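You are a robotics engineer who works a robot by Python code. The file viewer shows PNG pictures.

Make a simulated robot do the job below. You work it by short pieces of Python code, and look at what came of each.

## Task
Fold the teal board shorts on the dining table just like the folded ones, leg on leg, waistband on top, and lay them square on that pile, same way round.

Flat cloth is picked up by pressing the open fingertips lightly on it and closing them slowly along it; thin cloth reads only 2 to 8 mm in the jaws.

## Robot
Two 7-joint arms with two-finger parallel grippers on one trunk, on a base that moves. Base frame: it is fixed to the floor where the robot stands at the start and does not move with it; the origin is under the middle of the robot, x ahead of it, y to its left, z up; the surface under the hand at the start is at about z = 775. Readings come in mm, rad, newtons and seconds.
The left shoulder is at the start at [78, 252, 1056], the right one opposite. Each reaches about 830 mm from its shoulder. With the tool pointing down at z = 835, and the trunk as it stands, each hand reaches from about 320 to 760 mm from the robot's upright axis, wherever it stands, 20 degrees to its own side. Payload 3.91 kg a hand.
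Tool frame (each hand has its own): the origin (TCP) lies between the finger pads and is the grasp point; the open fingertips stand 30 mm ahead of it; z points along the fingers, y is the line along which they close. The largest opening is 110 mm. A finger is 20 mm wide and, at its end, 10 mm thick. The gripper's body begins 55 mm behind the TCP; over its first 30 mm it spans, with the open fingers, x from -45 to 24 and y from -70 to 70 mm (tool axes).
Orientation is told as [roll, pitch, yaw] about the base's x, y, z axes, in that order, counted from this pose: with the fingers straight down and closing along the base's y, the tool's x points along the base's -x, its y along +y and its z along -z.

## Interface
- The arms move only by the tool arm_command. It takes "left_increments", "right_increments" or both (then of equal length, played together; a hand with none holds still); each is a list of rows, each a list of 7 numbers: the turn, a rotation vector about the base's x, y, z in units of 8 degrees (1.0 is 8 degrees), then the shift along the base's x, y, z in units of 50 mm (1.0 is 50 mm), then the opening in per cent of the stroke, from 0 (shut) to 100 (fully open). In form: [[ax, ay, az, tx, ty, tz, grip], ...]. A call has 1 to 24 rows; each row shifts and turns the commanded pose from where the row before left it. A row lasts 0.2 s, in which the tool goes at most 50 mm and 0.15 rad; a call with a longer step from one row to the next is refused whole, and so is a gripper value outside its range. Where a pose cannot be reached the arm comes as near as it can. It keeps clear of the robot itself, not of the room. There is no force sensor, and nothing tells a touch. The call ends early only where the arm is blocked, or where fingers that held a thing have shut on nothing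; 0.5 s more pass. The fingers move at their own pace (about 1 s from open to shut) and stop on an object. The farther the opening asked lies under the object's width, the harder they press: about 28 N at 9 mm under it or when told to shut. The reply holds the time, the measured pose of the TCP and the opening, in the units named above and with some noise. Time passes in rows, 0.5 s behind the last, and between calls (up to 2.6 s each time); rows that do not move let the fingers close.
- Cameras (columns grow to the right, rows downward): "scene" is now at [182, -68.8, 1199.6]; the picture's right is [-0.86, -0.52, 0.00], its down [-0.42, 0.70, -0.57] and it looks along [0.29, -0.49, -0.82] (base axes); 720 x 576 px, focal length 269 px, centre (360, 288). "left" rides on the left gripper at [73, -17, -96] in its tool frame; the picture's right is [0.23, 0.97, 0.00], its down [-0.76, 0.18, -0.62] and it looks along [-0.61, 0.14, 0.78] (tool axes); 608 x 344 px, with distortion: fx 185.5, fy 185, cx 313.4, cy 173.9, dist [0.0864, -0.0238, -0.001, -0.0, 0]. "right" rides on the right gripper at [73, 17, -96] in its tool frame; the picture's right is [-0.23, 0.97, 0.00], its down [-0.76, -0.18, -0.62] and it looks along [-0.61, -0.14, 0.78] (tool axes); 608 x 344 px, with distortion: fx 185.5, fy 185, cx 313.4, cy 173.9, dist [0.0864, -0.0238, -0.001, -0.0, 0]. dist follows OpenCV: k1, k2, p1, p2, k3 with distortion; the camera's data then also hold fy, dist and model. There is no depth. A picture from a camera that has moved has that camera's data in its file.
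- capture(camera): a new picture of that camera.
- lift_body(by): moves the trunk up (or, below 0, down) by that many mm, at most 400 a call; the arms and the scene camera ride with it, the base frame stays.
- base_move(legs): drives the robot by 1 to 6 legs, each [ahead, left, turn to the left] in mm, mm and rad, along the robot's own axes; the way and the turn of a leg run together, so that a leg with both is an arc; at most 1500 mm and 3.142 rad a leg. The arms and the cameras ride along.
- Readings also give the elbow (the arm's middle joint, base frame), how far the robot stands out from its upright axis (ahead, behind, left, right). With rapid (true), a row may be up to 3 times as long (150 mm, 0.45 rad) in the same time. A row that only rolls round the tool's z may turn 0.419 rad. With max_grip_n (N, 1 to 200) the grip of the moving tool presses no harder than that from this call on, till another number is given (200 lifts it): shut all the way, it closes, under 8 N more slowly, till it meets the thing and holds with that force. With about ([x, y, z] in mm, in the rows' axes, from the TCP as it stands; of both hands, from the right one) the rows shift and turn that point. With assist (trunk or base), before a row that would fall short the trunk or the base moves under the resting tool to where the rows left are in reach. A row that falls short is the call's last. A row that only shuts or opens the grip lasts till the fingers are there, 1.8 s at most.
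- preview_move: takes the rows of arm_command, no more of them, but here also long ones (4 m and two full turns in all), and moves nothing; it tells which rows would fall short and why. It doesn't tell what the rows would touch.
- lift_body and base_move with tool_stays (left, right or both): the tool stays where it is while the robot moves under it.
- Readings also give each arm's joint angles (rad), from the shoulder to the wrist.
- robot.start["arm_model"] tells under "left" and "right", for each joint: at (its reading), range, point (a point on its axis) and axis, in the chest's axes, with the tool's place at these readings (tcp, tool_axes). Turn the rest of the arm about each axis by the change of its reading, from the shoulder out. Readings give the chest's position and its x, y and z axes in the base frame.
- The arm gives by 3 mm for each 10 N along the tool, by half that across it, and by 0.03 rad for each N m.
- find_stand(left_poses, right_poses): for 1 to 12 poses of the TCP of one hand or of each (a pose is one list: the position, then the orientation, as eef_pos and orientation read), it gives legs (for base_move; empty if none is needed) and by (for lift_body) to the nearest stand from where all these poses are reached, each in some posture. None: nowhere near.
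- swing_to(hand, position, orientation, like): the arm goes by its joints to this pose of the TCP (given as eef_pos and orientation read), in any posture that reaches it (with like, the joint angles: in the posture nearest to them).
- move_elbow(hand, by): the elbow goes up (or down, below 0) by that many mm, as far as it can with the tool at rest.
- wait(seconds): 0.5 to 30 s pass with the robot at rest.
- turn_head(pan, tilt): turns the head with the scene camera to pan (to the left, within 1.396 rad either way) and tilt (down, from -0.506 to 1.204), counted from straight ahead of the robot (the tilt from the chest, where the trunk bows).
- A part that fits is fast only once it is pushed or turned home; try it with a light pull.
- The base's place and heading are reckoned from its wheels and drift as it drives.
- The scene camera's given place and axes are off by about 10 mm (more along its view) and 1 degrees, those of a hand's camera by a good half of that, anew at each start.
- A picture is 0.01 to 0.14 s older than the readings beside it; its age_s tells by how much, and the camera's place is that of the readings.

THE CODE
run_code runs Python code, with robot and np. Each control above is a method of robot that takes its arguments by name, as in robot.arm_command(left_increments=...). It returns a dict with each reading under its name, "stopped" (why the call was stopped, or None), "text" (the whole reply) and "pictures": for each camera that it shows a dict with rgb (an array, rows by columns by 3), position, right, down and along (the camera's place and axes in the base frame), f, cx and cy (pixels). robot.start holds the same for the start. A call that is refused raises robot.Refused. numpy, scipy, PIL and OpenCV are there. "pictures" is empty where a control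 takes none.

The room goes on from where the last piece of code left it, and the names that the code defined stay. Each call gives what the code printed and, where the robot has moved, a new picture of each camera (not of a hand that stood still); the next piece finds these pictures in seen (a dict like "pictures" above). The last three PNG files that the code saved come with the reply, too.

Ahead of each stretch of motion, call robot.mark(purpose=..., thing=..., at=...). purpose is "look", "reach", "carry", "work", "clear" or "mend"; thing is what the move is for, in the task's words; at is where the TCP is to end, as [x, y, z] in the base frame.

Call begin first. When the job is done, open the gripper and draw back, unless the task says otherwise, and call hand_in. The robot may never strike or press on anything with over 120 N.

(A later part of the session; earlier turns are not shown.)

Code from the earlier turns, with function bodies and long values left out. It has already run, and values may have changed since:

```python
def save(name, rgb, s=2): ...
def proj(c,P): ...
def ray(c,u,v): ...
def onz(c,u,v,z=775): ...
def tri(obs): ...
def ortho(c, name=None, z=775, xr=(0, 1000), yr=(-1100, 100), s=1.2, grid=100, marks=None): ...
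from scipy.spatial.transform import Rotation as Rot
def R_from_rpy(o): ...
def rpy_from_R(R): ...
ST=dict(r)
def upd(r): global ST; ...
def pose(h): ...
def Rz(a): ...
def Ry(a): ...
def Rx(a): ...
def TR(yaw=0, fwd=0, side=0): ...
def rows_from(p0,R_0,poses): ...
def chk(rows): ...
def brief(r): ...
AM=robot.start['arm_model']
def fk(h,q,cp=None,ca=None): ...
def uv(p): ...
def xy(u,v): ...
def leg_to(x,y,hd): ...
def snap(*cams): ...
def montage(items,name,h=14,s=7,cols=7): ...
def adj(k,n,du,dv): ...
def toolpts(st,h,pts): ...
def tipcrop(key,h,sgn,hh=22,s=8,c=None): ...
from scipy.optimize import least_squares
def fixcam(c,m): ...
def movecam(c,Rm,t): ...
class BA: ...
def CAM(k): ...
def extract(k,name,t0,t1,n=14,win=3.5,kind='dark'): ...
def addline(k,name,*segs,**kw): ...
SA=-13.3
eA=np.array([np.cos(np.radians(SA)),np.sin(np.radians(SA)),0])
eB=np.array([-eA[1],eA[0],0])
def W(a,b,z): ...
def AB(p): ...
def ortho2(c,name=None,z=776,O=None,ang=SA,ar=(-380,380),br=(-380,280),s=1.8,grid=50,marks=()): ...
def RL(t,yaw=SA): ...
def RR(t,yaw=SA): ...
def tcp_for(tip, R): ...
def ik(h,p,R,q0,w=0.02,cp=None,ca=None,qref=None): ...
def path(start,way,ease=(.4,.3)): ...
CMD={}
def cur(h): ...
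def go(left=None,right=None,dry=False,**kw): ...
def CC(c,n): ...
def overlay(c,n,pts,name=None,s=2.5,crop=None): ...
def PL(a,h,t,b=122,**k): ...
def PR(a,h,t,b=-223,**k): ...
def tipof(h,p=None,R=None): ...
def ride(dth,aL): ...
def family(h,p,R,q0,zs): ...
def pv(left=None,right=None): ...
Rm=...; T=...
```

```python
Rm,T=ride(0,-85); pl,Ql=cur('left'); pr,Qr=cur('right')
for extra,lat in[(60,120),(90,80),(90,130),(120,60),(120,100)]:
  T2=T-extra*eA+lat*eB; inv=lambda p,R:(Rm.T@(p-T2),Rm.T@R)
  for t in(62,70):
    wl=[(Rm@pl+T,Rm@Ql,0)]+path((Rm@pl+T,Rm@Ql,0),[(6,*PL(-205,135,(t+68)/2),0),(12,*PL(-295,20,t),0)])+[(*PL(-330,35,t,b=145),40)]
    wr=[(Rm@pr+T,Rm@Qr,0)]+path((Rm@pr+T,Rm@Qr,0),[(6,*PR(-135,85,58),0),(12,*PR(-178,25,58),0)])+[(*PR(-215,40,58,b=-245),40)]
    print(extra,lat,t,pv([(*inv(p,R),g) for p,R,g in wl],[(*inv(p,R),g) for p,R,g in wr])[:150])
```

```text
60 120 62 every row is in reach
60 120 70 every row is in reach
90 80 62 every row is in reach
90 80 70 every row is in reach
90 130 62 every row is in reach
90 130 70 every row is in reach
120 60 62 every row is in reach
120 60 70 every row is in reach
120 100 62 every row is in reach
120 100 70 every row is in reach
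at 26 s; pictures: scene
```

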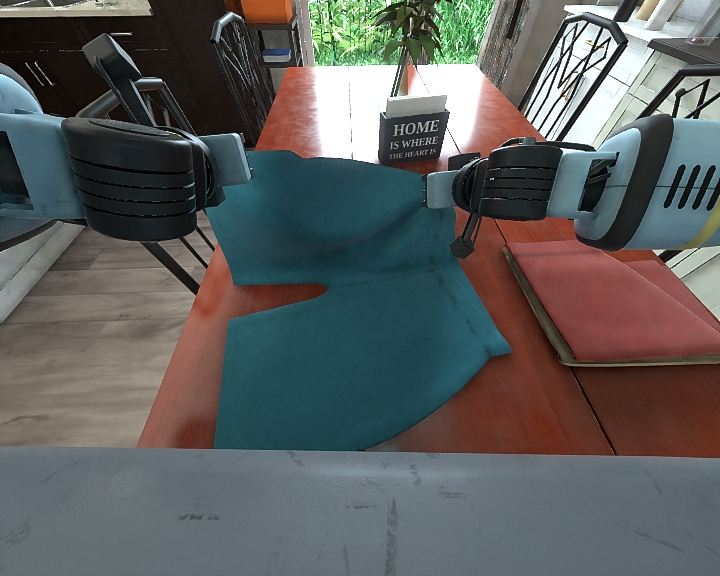

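```python
nb=np.array([*ST['robot x, y, heading'][:2],0])+T-90*eA+80*eB; print(nb)
ortho(CAM('l1'),'a.png',z=0,xr=(-1800,500),yr=(-1200,1200),s=.45,grid=200,marks=[nb,nb+[-310*.908,310*.419,0]])
ortho(CAM('l2'),'b.png',z=0,xr=(-1800,500),yr=(-1200,1200),s=.45,grid=200,marks=[nb,nb+[-310*.908,310*.419,0]])
```

```text
[-161.582  -94.166    0.   ]
at 26 s; pictures: a.png, b.png
```

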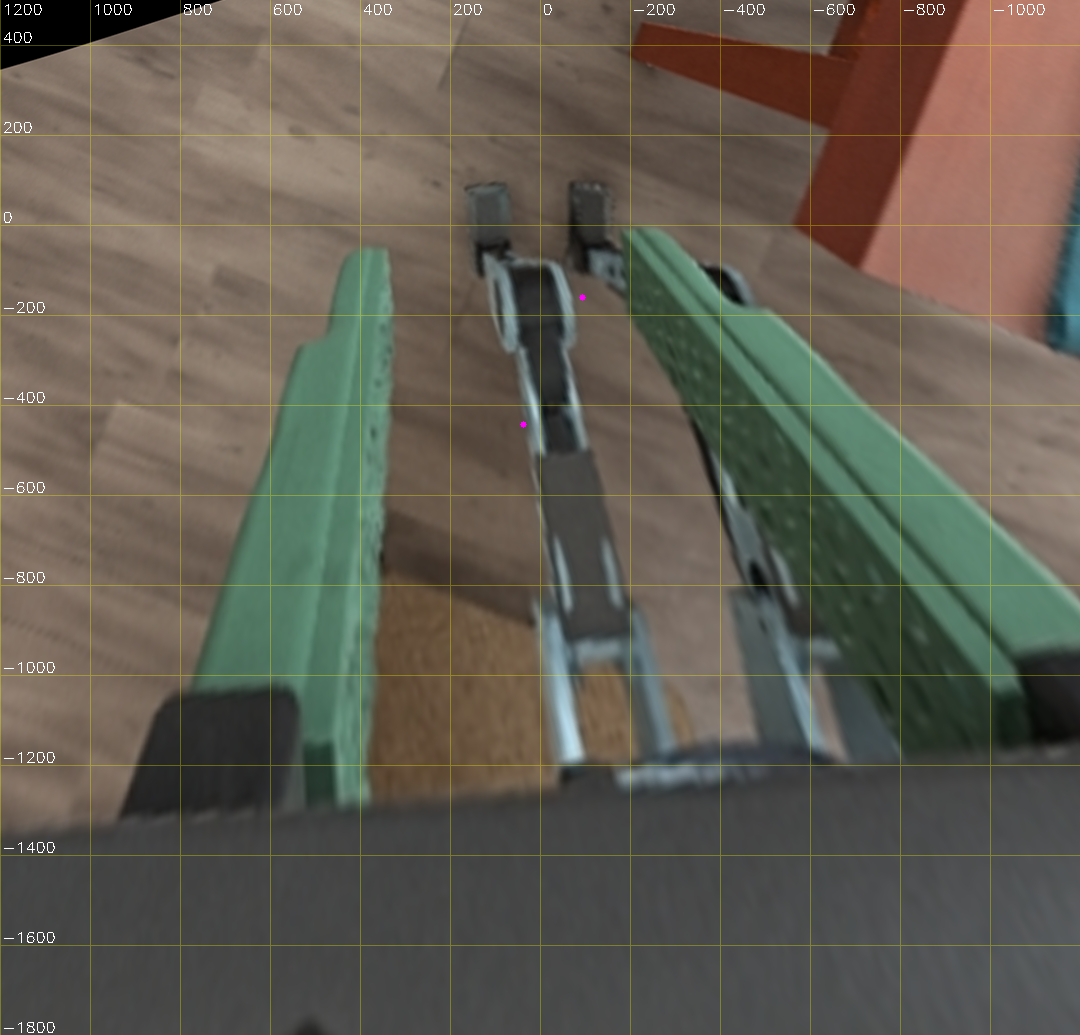

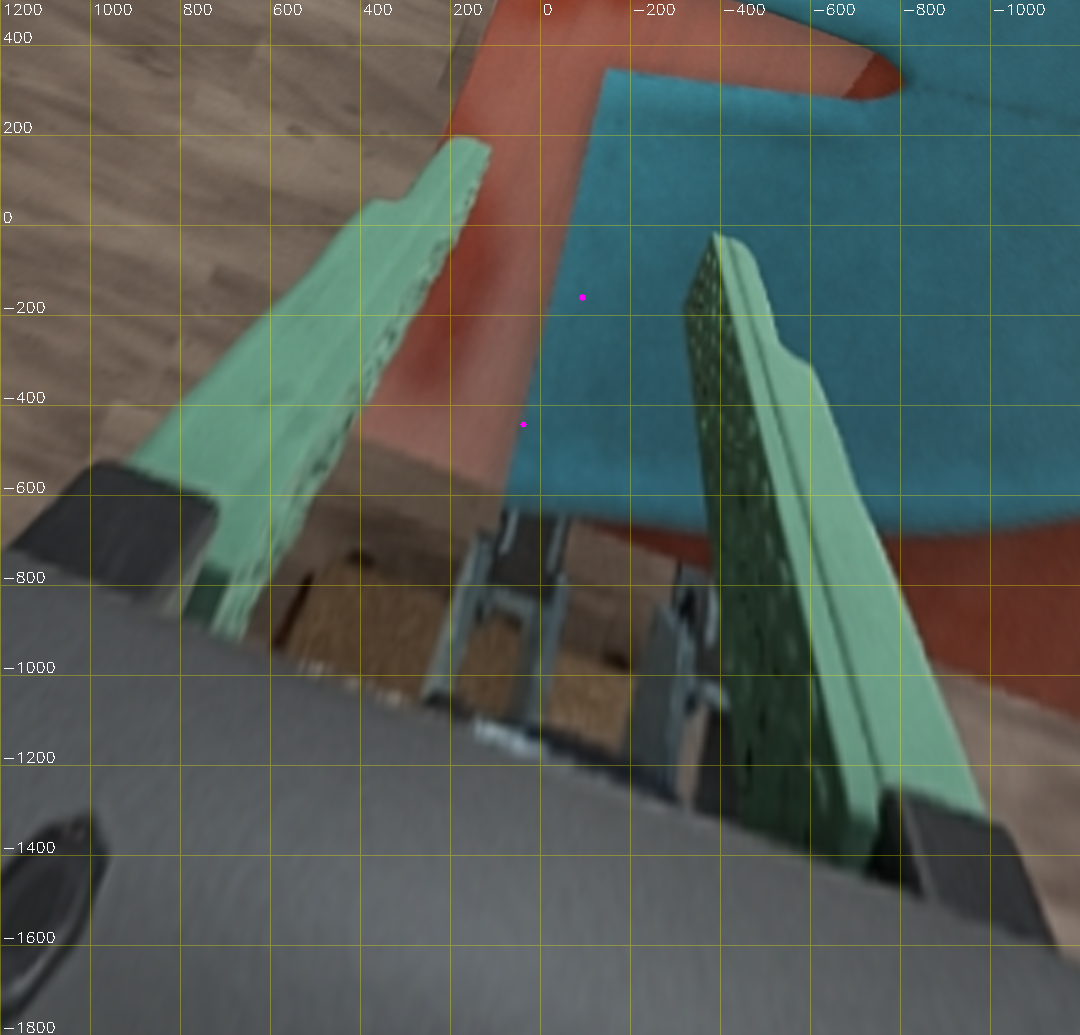

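```python
x0,y0,h0=ST['robot x, y, heading']
t=np.array([x0,y0,0])-170*eA
r=upd(robot.base_move(legs=[leg_to(t[0],t[1],h0)])); brief(r)
print(AB(tipof('left')),AB(tipof('right')))
A8=snap()
if r['stopped'] is None:
    x0,y0,h0=ST['robot x, y, heading']; t=np.array([x0,y0,0])-90*eA+80*eB
    r=upd(robot.base_move(legs=[leg_to(t[0],t[1],h0)],tool_stays='both')); brief(r)
    print(AB(tipof('left')),AB(tipof('right')))
CMD.clear(); A9=snap()
ortho2(CC(A9['scene'],'scene'),'a.png',z=777)
```

```text
stopped None
clock 28.3
left_eef_pos [498.6, -242.7, 1022.8]
left_orientation [0.009, 1.185, 2.915]
left_finger_gap 8.8
left_joint angles [2.681, 0.721, -2.03, 2.271, -2.498, 1.494, 1.88]
left_elbow [382.1, 90.1, 1180.9]
right_eef_pos [423.5, -580.3, 935.9]
right_orientation [0.0, -0.993, -0.229]
right_finger_gap 4.1
right_joint angles [2.295, 0.707, -1.808, 1.948, 0.637, -1.014, 1.403]
right_elbow [33.9, -738.0, 1090.0]
robot x, y, heading [-91.8, -185.1, -0.44]
chest position [-38.4, -212.7, 1065.9]
[ -86.288  123.002 1003.173] [ -85.903 -222.622  911.976]
stopped None
clock 32.1
left_eef_pos [499.3, -245.1, 1022.0]
left_orientation [0.005, 1.187, 2.909]
left_finger_gap 8.8
left_joint angles [2.564, 0.461, -1.983, 1.815, -2.478, 1.335, 1.789]
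left_elbow [326.8, 95.9, 1170.9]
right_eef_pos [423.2, -582.3, 935.3]
right_orientation [-0.006, -0.99, -0.225]
right_finger_gap 4.1
right_joint angles [2.288, 0.661, -1.838, 1.513, 0.848, -0.703, 1.086]
right_elbow [-24.1, -634.1, 1087.0]
robot x, y, heading [-162.6, -90.2, -0.44]
chest position [-107.7, -115.8, 1065.1]
[ -85.016  120.801 1002.422] [ -85.807 -224.737  911.315]
at 32 s; pictures: scene, right, left, a.png
```

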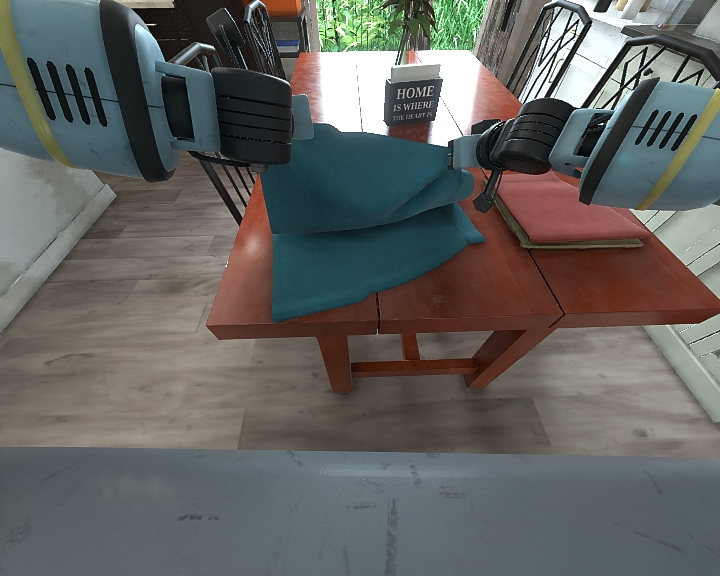

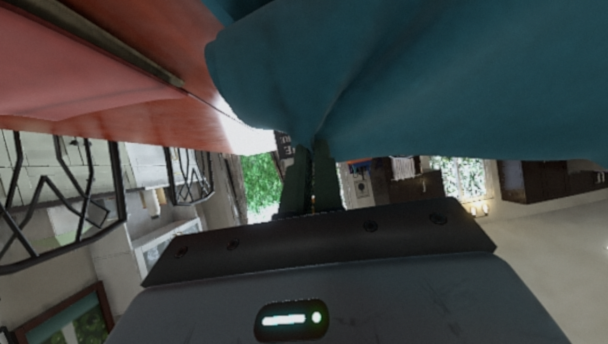

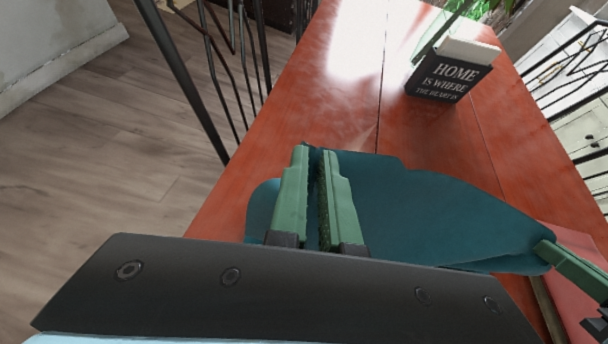

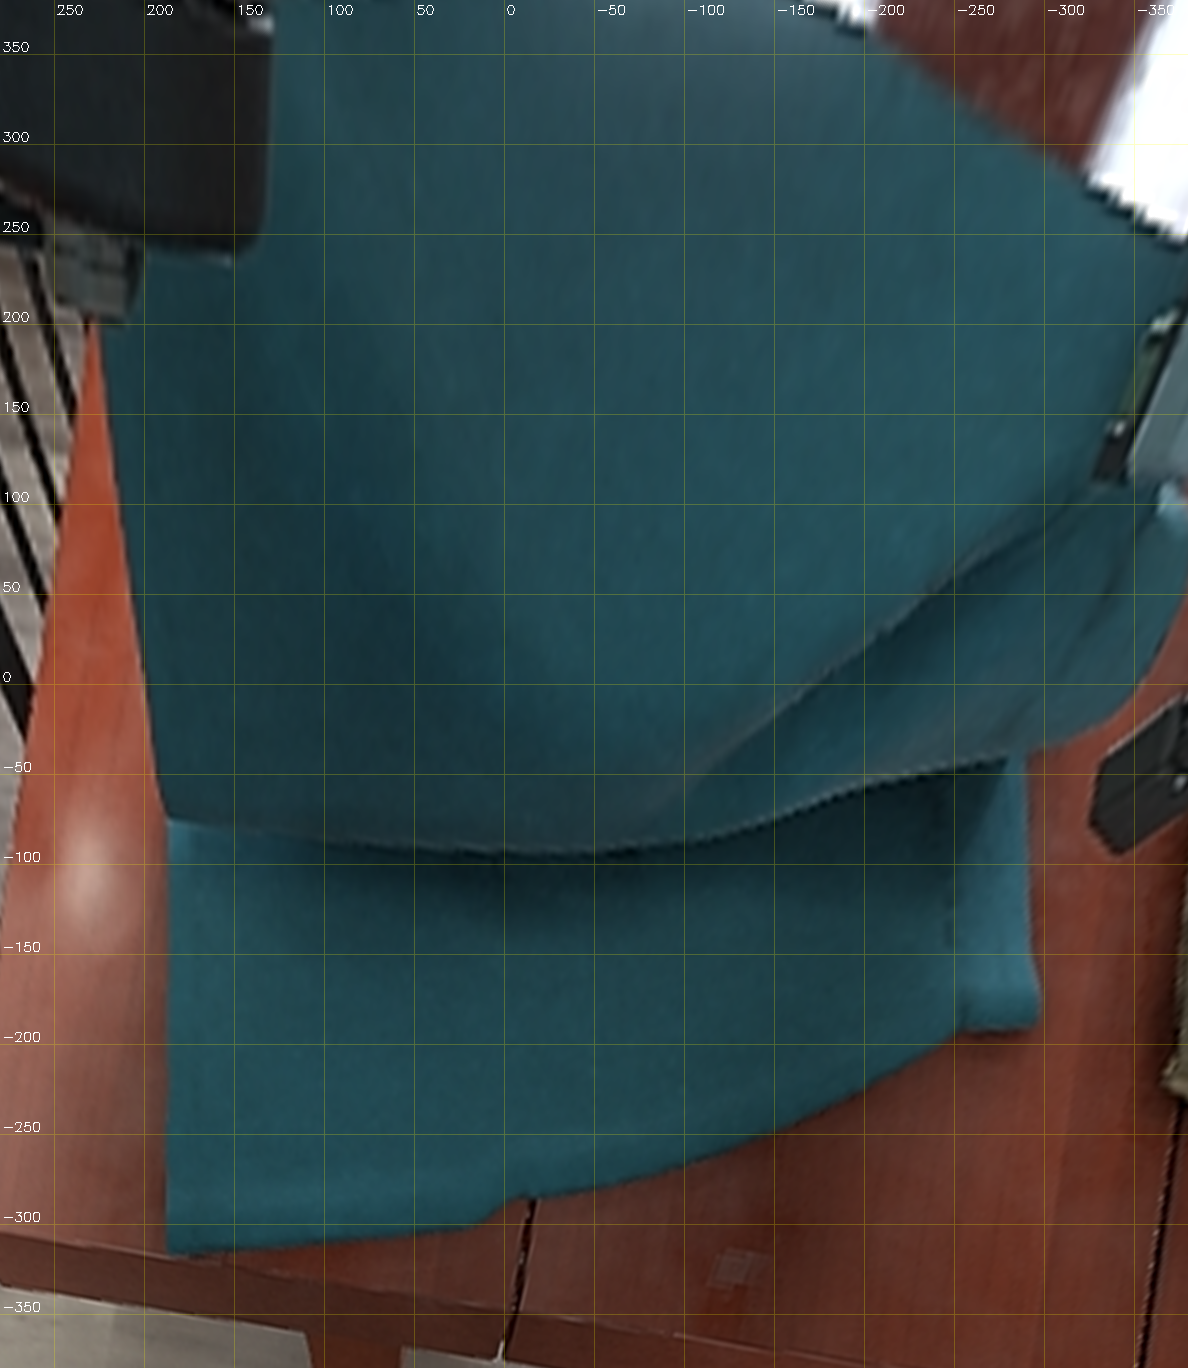

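```python
save('a.png',A9['scene']['rgb'][100:340,220:540],5); save('b.png',A8['scene']['rgb'][80:420,160:600],3.5)
print(tri([(CC(A9['scene'],'scene'),273,234.5),(CC(A8['scene'],'scene'),232,300)]))
```

```text
(array([ 353.107, -194.498,  924.144]), [array([8.2, 5.2]), array([-10.2,  -5.2])])
at 32 s; pictures: a.png, b.png
```

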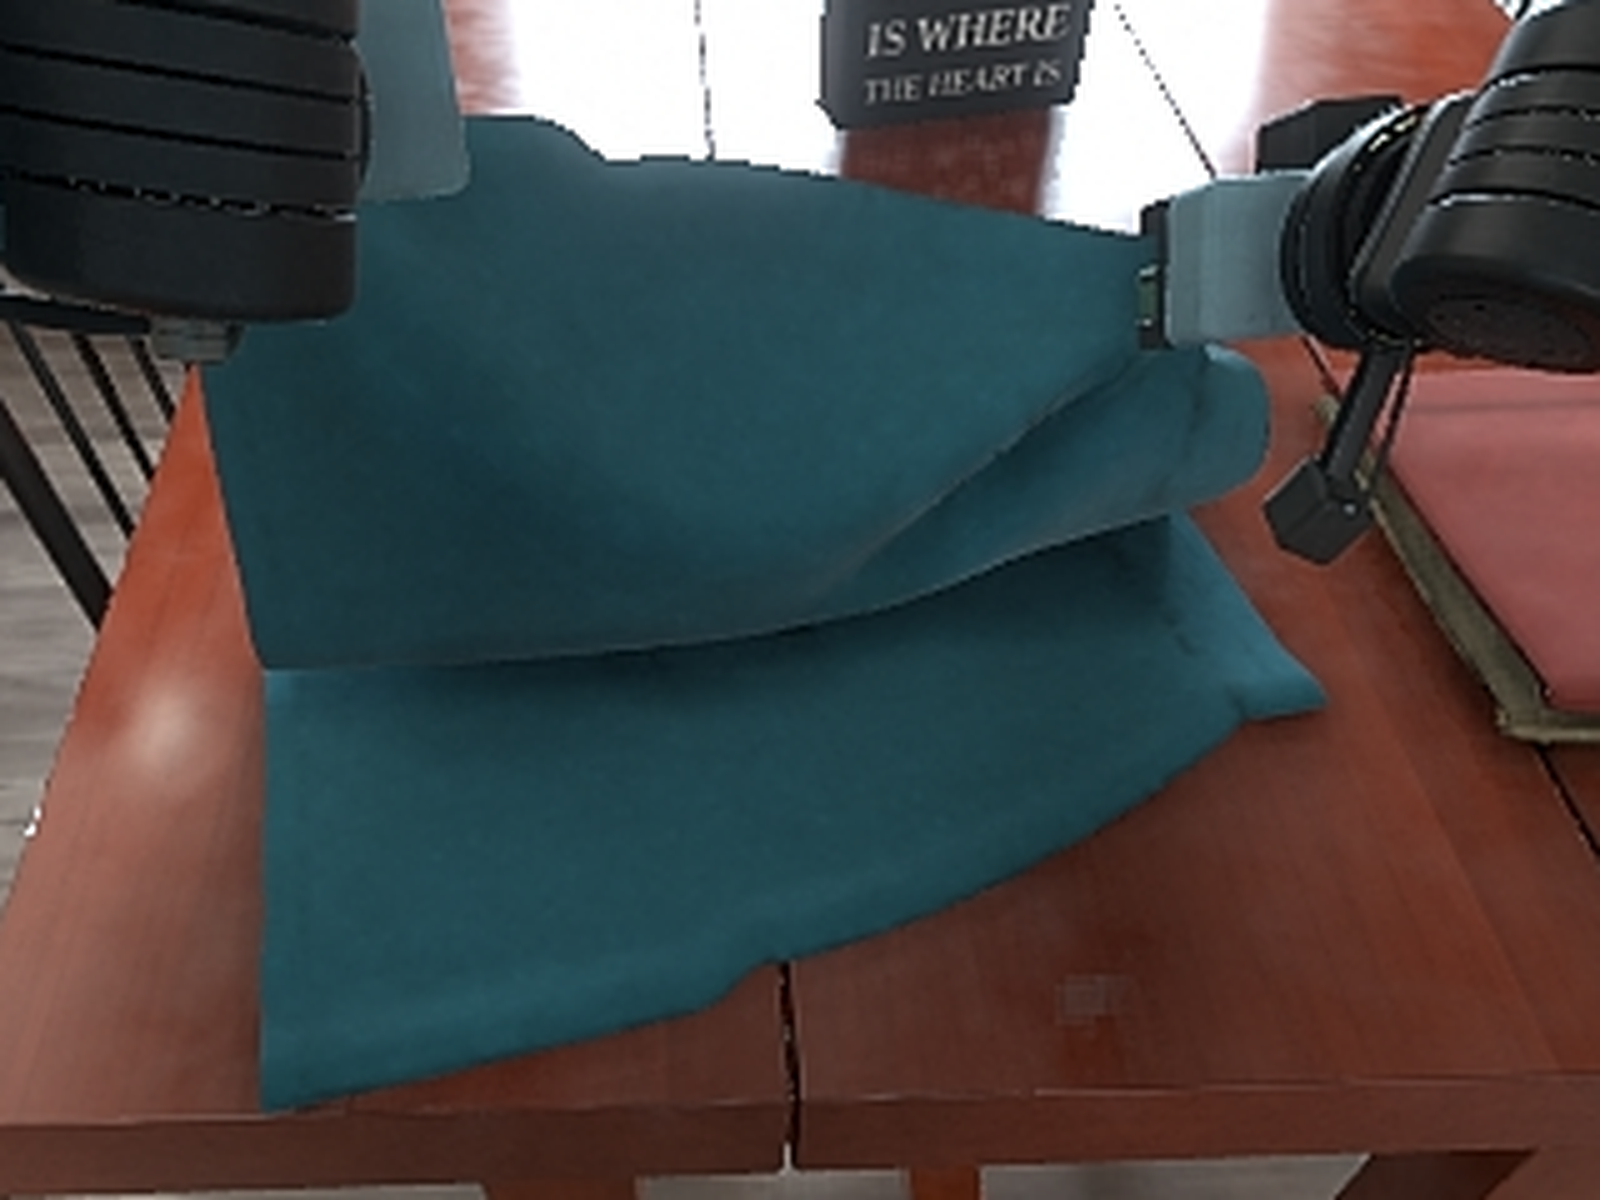

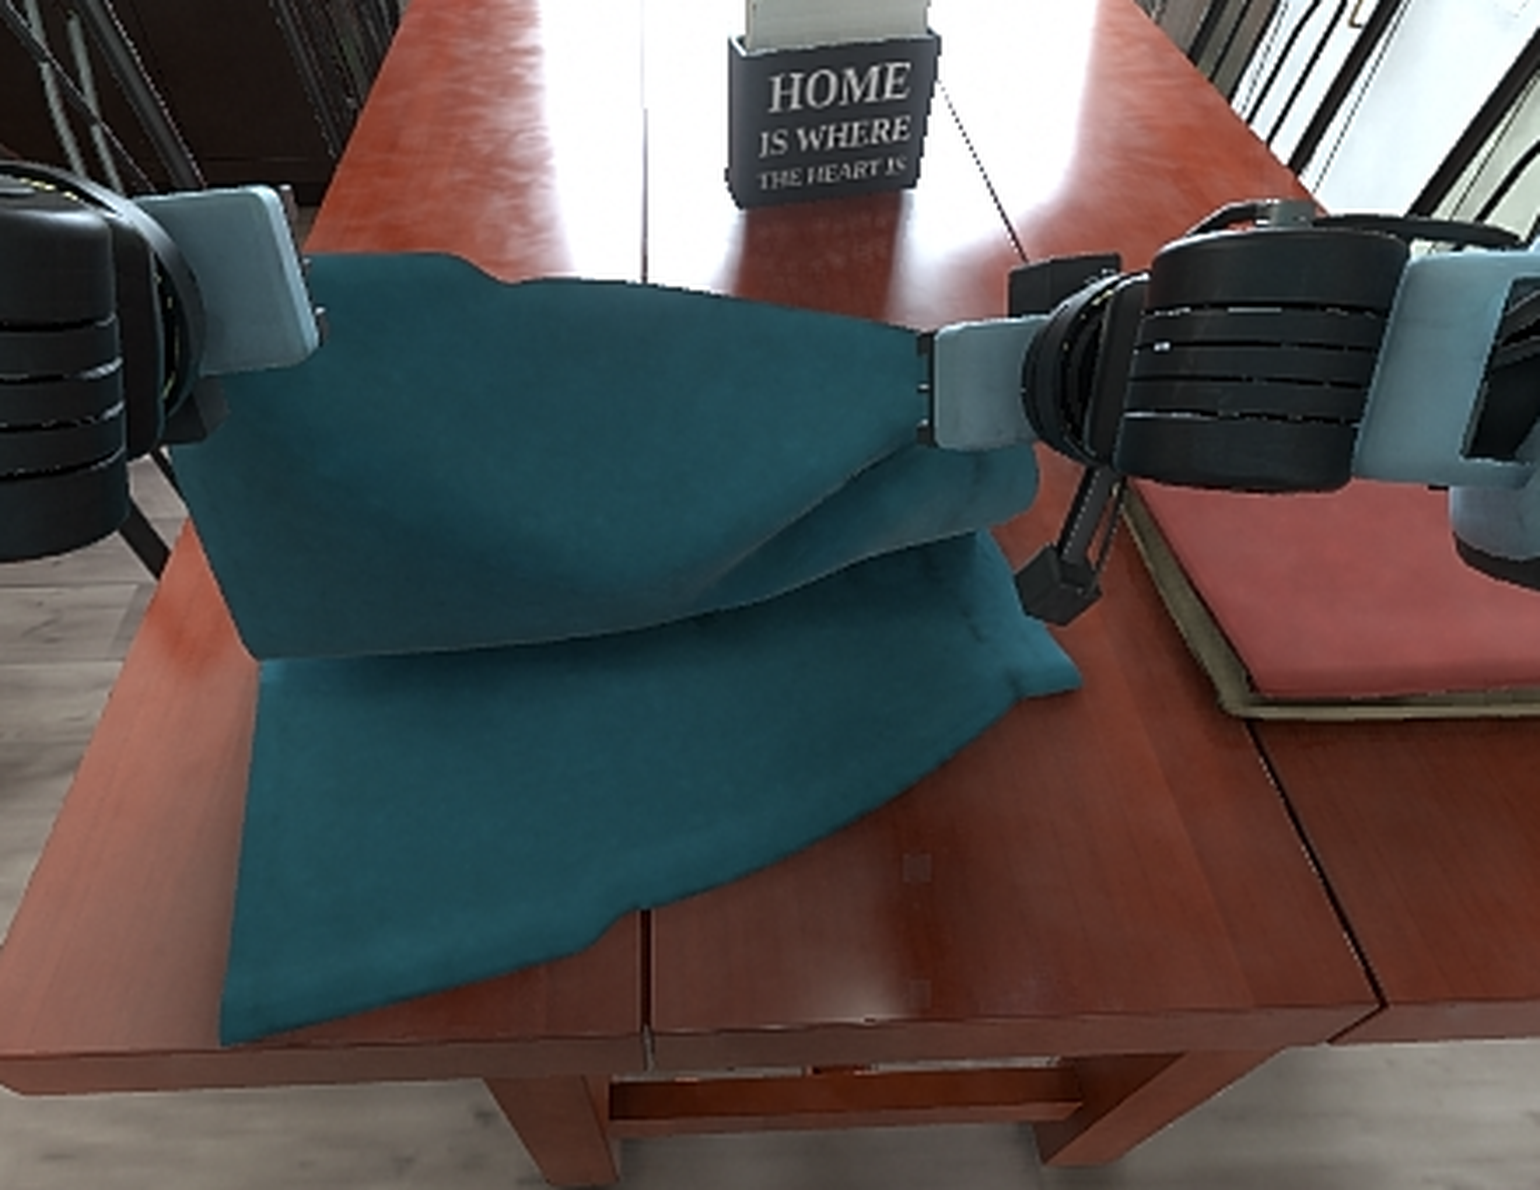

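```python
for tL in (80,76,72):
    wl=path((*cur('left'),0),[(5,*PL(-135,175,(68+tL)/2),0),(11,*PL(-230,85,tL),0)])
    wr=path((*cur('right'),0),[(5,*PR(-103,108,66),0),(11,*PR(-138,68,74),0)])
    s=pv(wl,wr); print(tL,s)
    if s.startswith('every'): break
go(wl,wr); B1=snap()
save('a.png',B1['scene']['rgb'][130:370,200:560],4)
```

```text
80 every row is in reach
left (11, np.float64(27.7), np.float64(0.021))
right (11, np.float64(11.8), np.float64(0.032))
every row is in reach
stopped None
clock 35.4
left_eef_pos [354.0, -210.0, 872.7]
left_orientation [0.007, 1.395, 2.916]
left_finger_gap 8.8
left_joint angles [2.353, 0.199, -2.314, 2.182, -2.831, 1.911, 2.417]
left_elbow [329.1, 7.0, 1107.0]
right_eef_pos [367.0, -566.9, 861.9]
right_orientation [-0.005, -1.292, -0.227]
right_finger_gap 4.1
right_joint angles [1.892, 0.829, -1.674, 1.782, -0.073, -0.759, 1.625]
right_elbow [-79.0, -656.0, 994.0]
robot x, y, heading [-162.6, -90.1, -0.44]
chest position [-108.2, -115.3, 1067.8]
>> left joints allow a turn about the tool's z of: [5.76, -0.524]
>> right joints allow a turn about the tool's z of: [3.491, -5.411]
left meas-cmd [-1.  -0.1  0.6] [-0.001  0.002 -0.   ]
right meas-cmd [0.2 0.3 1. ] [-0.001 -0.     0.   ]
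at 36 s; pictures: scene, right, left, a.png
```

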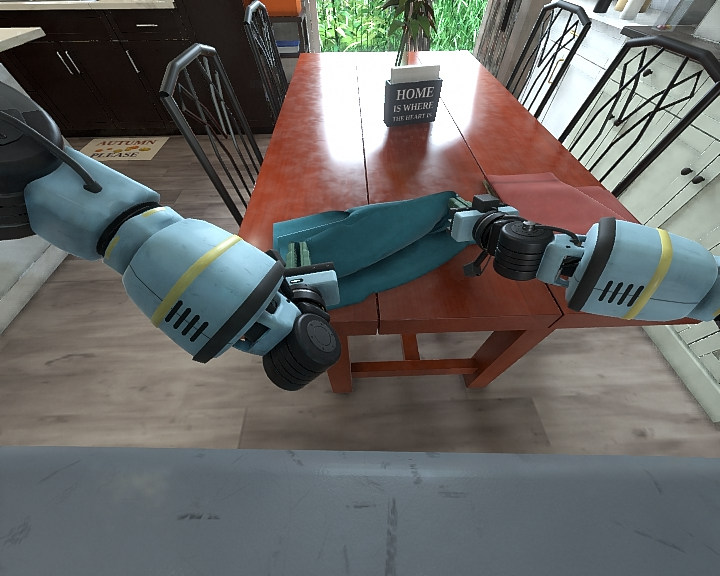

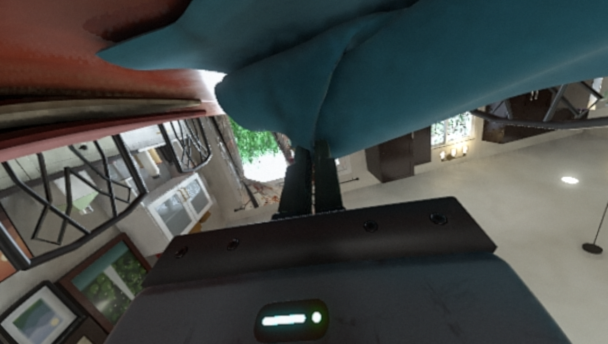

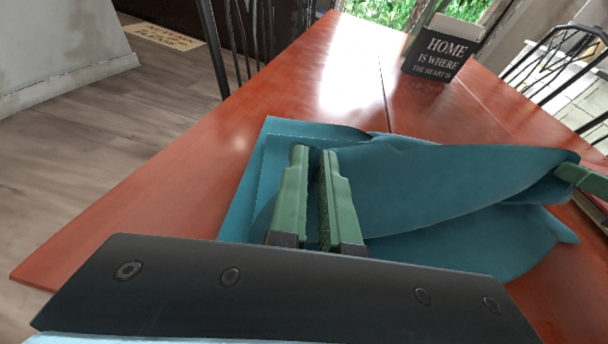

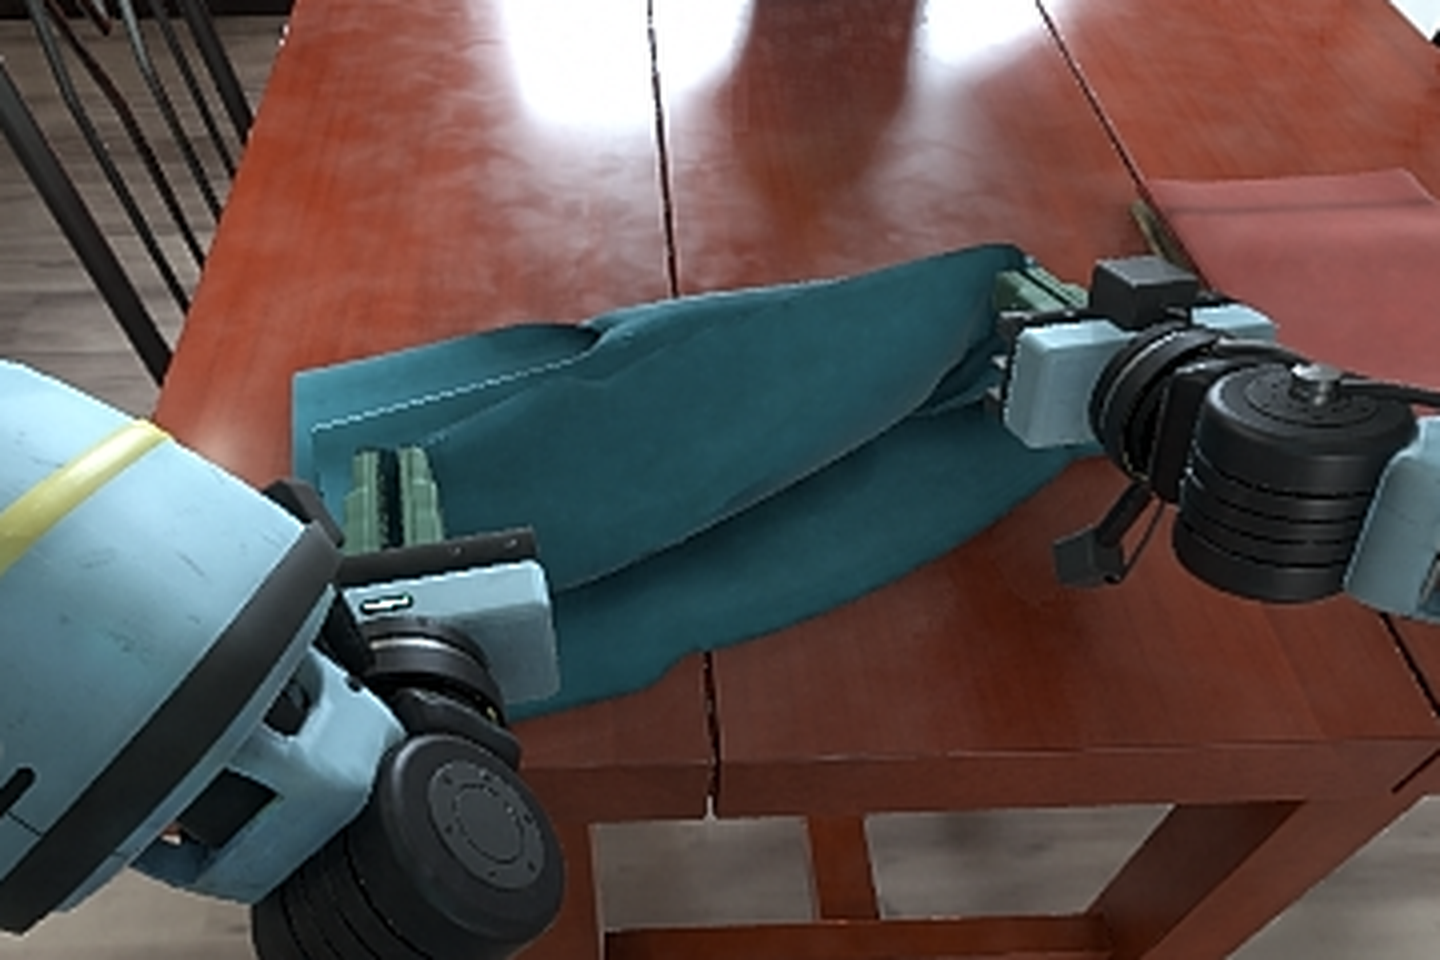

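```python
save('a.png',B1['left']['rgb'][80:300,190:608],3.8)
ortho2(CC(B1['left'],'left'),'b.png',z=780,ar=(-380,100),br=(-380,280),s=2)
ortho2(CC(B1['scene'],'scene'),'c.png',z=780,ar=(-380,100),br=(-380,280),s=2)
```

```text
at 36 s; pictures: a.png, b.png, c.png
```

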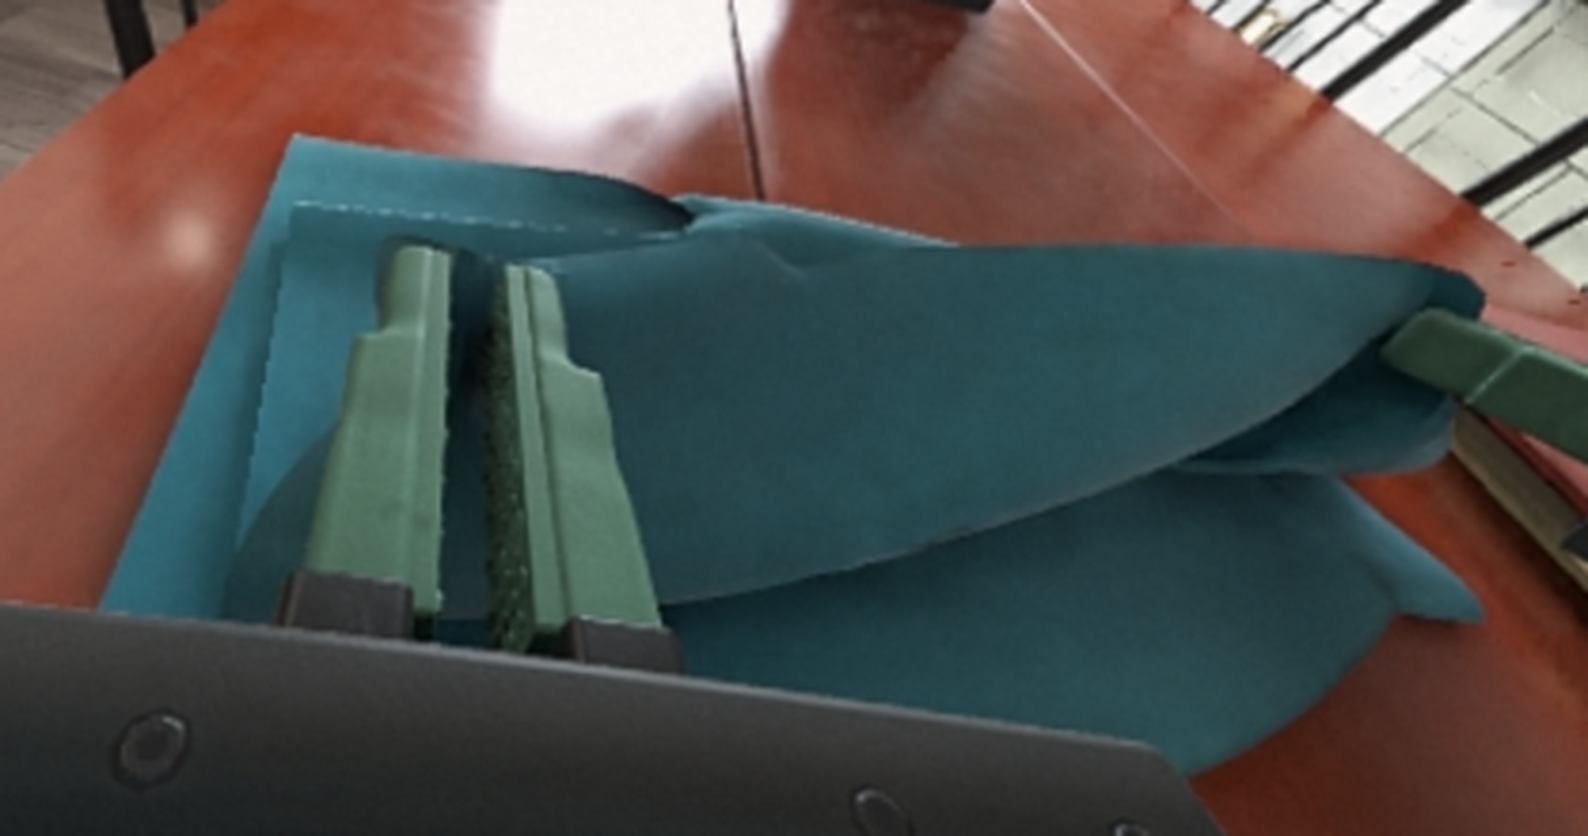

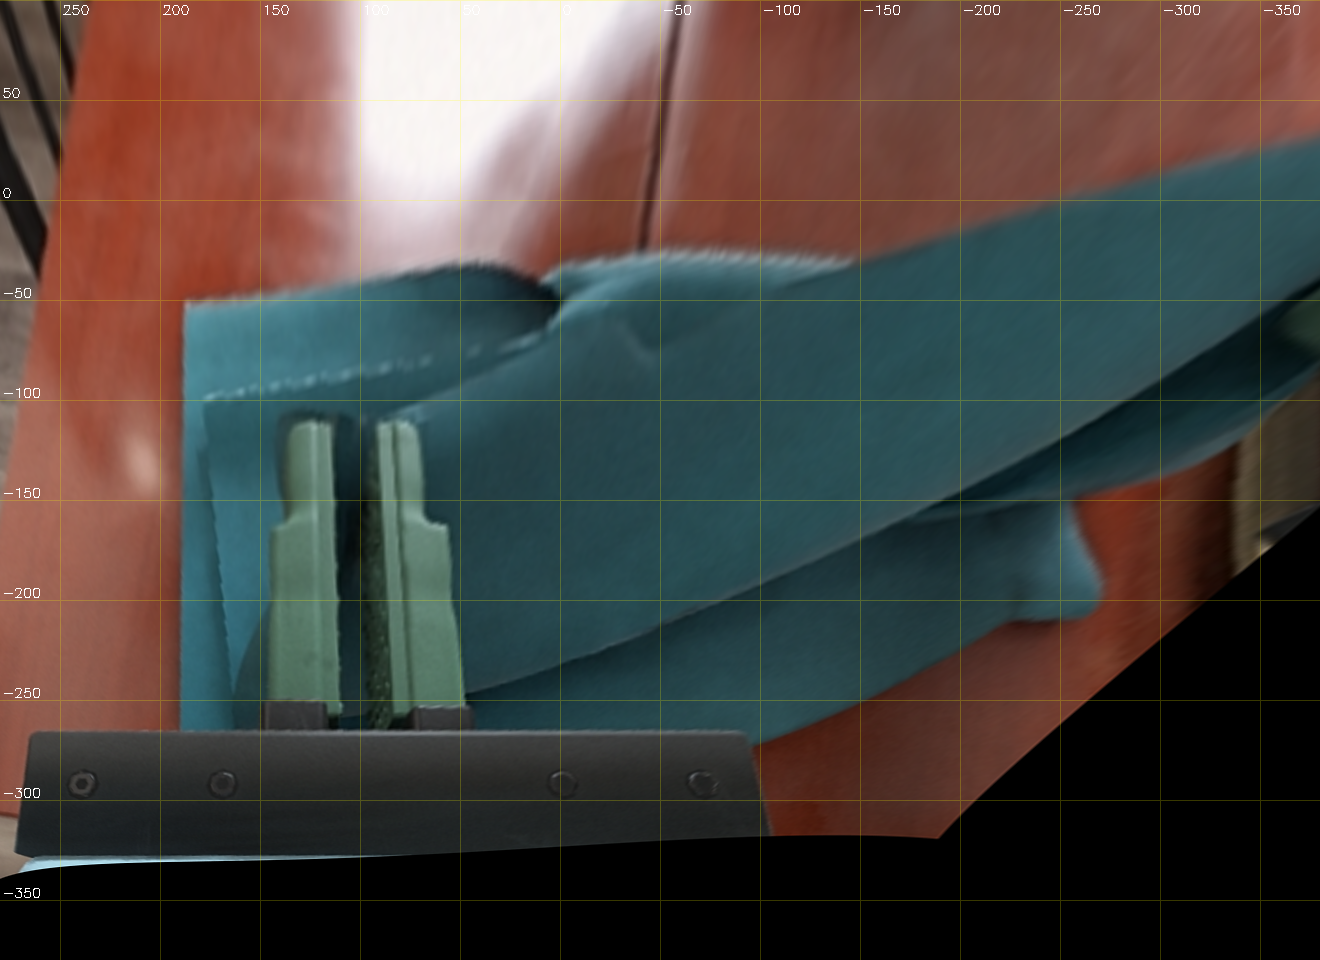

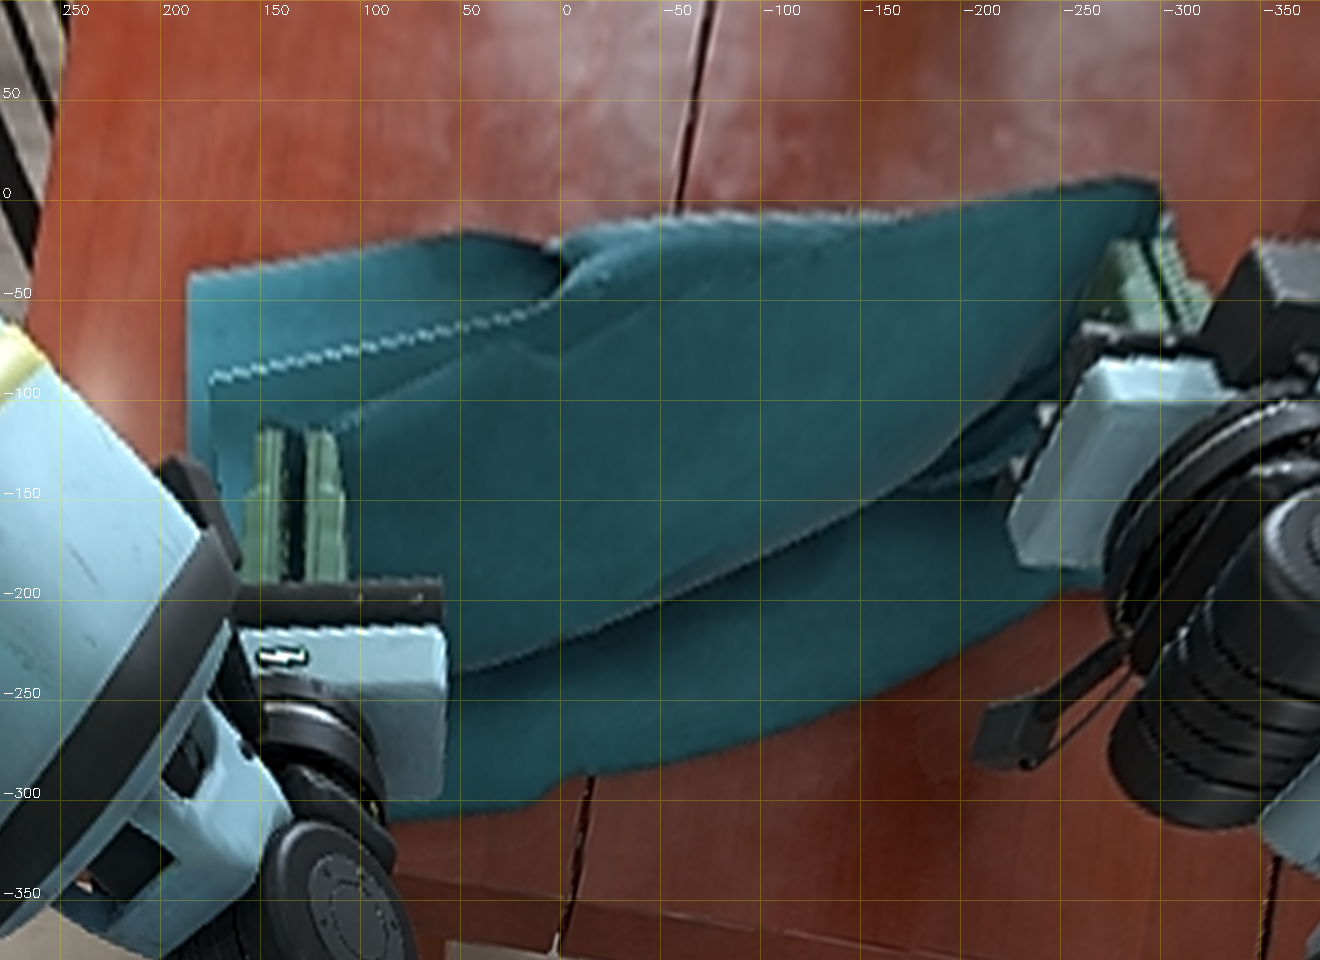

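```python
robot.mark(purpose="mend",thing="teal board shorts: top leg landed 50 mm too near",at=[float(v) for v in PL(-175,85,78)[0]])
wl=path((*cur('left'),0),[(6,*PL(-125,170,76,b=126),0),(12,*PL(-28,228,72,b=126),0)])
wr=path((*cur('right'),0),[(6,*PR(-85,105,70,b=-220),0),(12,*PR(-36,132,66,b=-220),0)])
go(wl,wr); B2=snap()
save('a.png',B2['scene']['rgb'][100:340,220:540],4)
ortho2(CC(B2['scene'],'scene'),'c.png',z=780,ar=(-380,100),br=(-380,280),s=2)
```

```text
left (12, np.float64(27.4), np.float64(0.012))
right (12, np.float64(13.3), np.float64(0.012))
every row is in reach
stopped None
clock 38.6
left_eef_pos [554.3, -252.6, 1018.9]
left_orientation [0.003, 1.259, 2.91]
left_finger_gap 8.8
left_joint angles [2.616, 0.38, -2.169, 1.632, -2.515, 1.141, 1.874]
left_elbow [320.0, 73.9, 1184.1]
right_eef_pos [469.6, -588.3, 928.1]
right_orientation [-0.014, -1.154, -0.217]
right_finger_gap 4.1
right_joint angles [2.197, 0.565, -1.815, 1.34, 0.564, -0.569, 1.269]
right_elbow [5.0, -616.0, 1063.1]
robot x, y, heading [-162.6, -90.1, -0.44]
chest position [-107.6, -115.7, 1064.6]
>> left joints allow a turn about the tool's z of: [5.061, -1.571]
>> right joints allow a turn about the tool's z of: [3.491, -5.236]
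left meas-cmd [-0.4  0.4  0.1] [-0.001 -0.002 -0.002]
right meas-cmd [ 0.4  0.1 -0.3] [-0.006 -0.001  0.002]
at 39 s; pictures: scene, right, left, a.png, c.png
```

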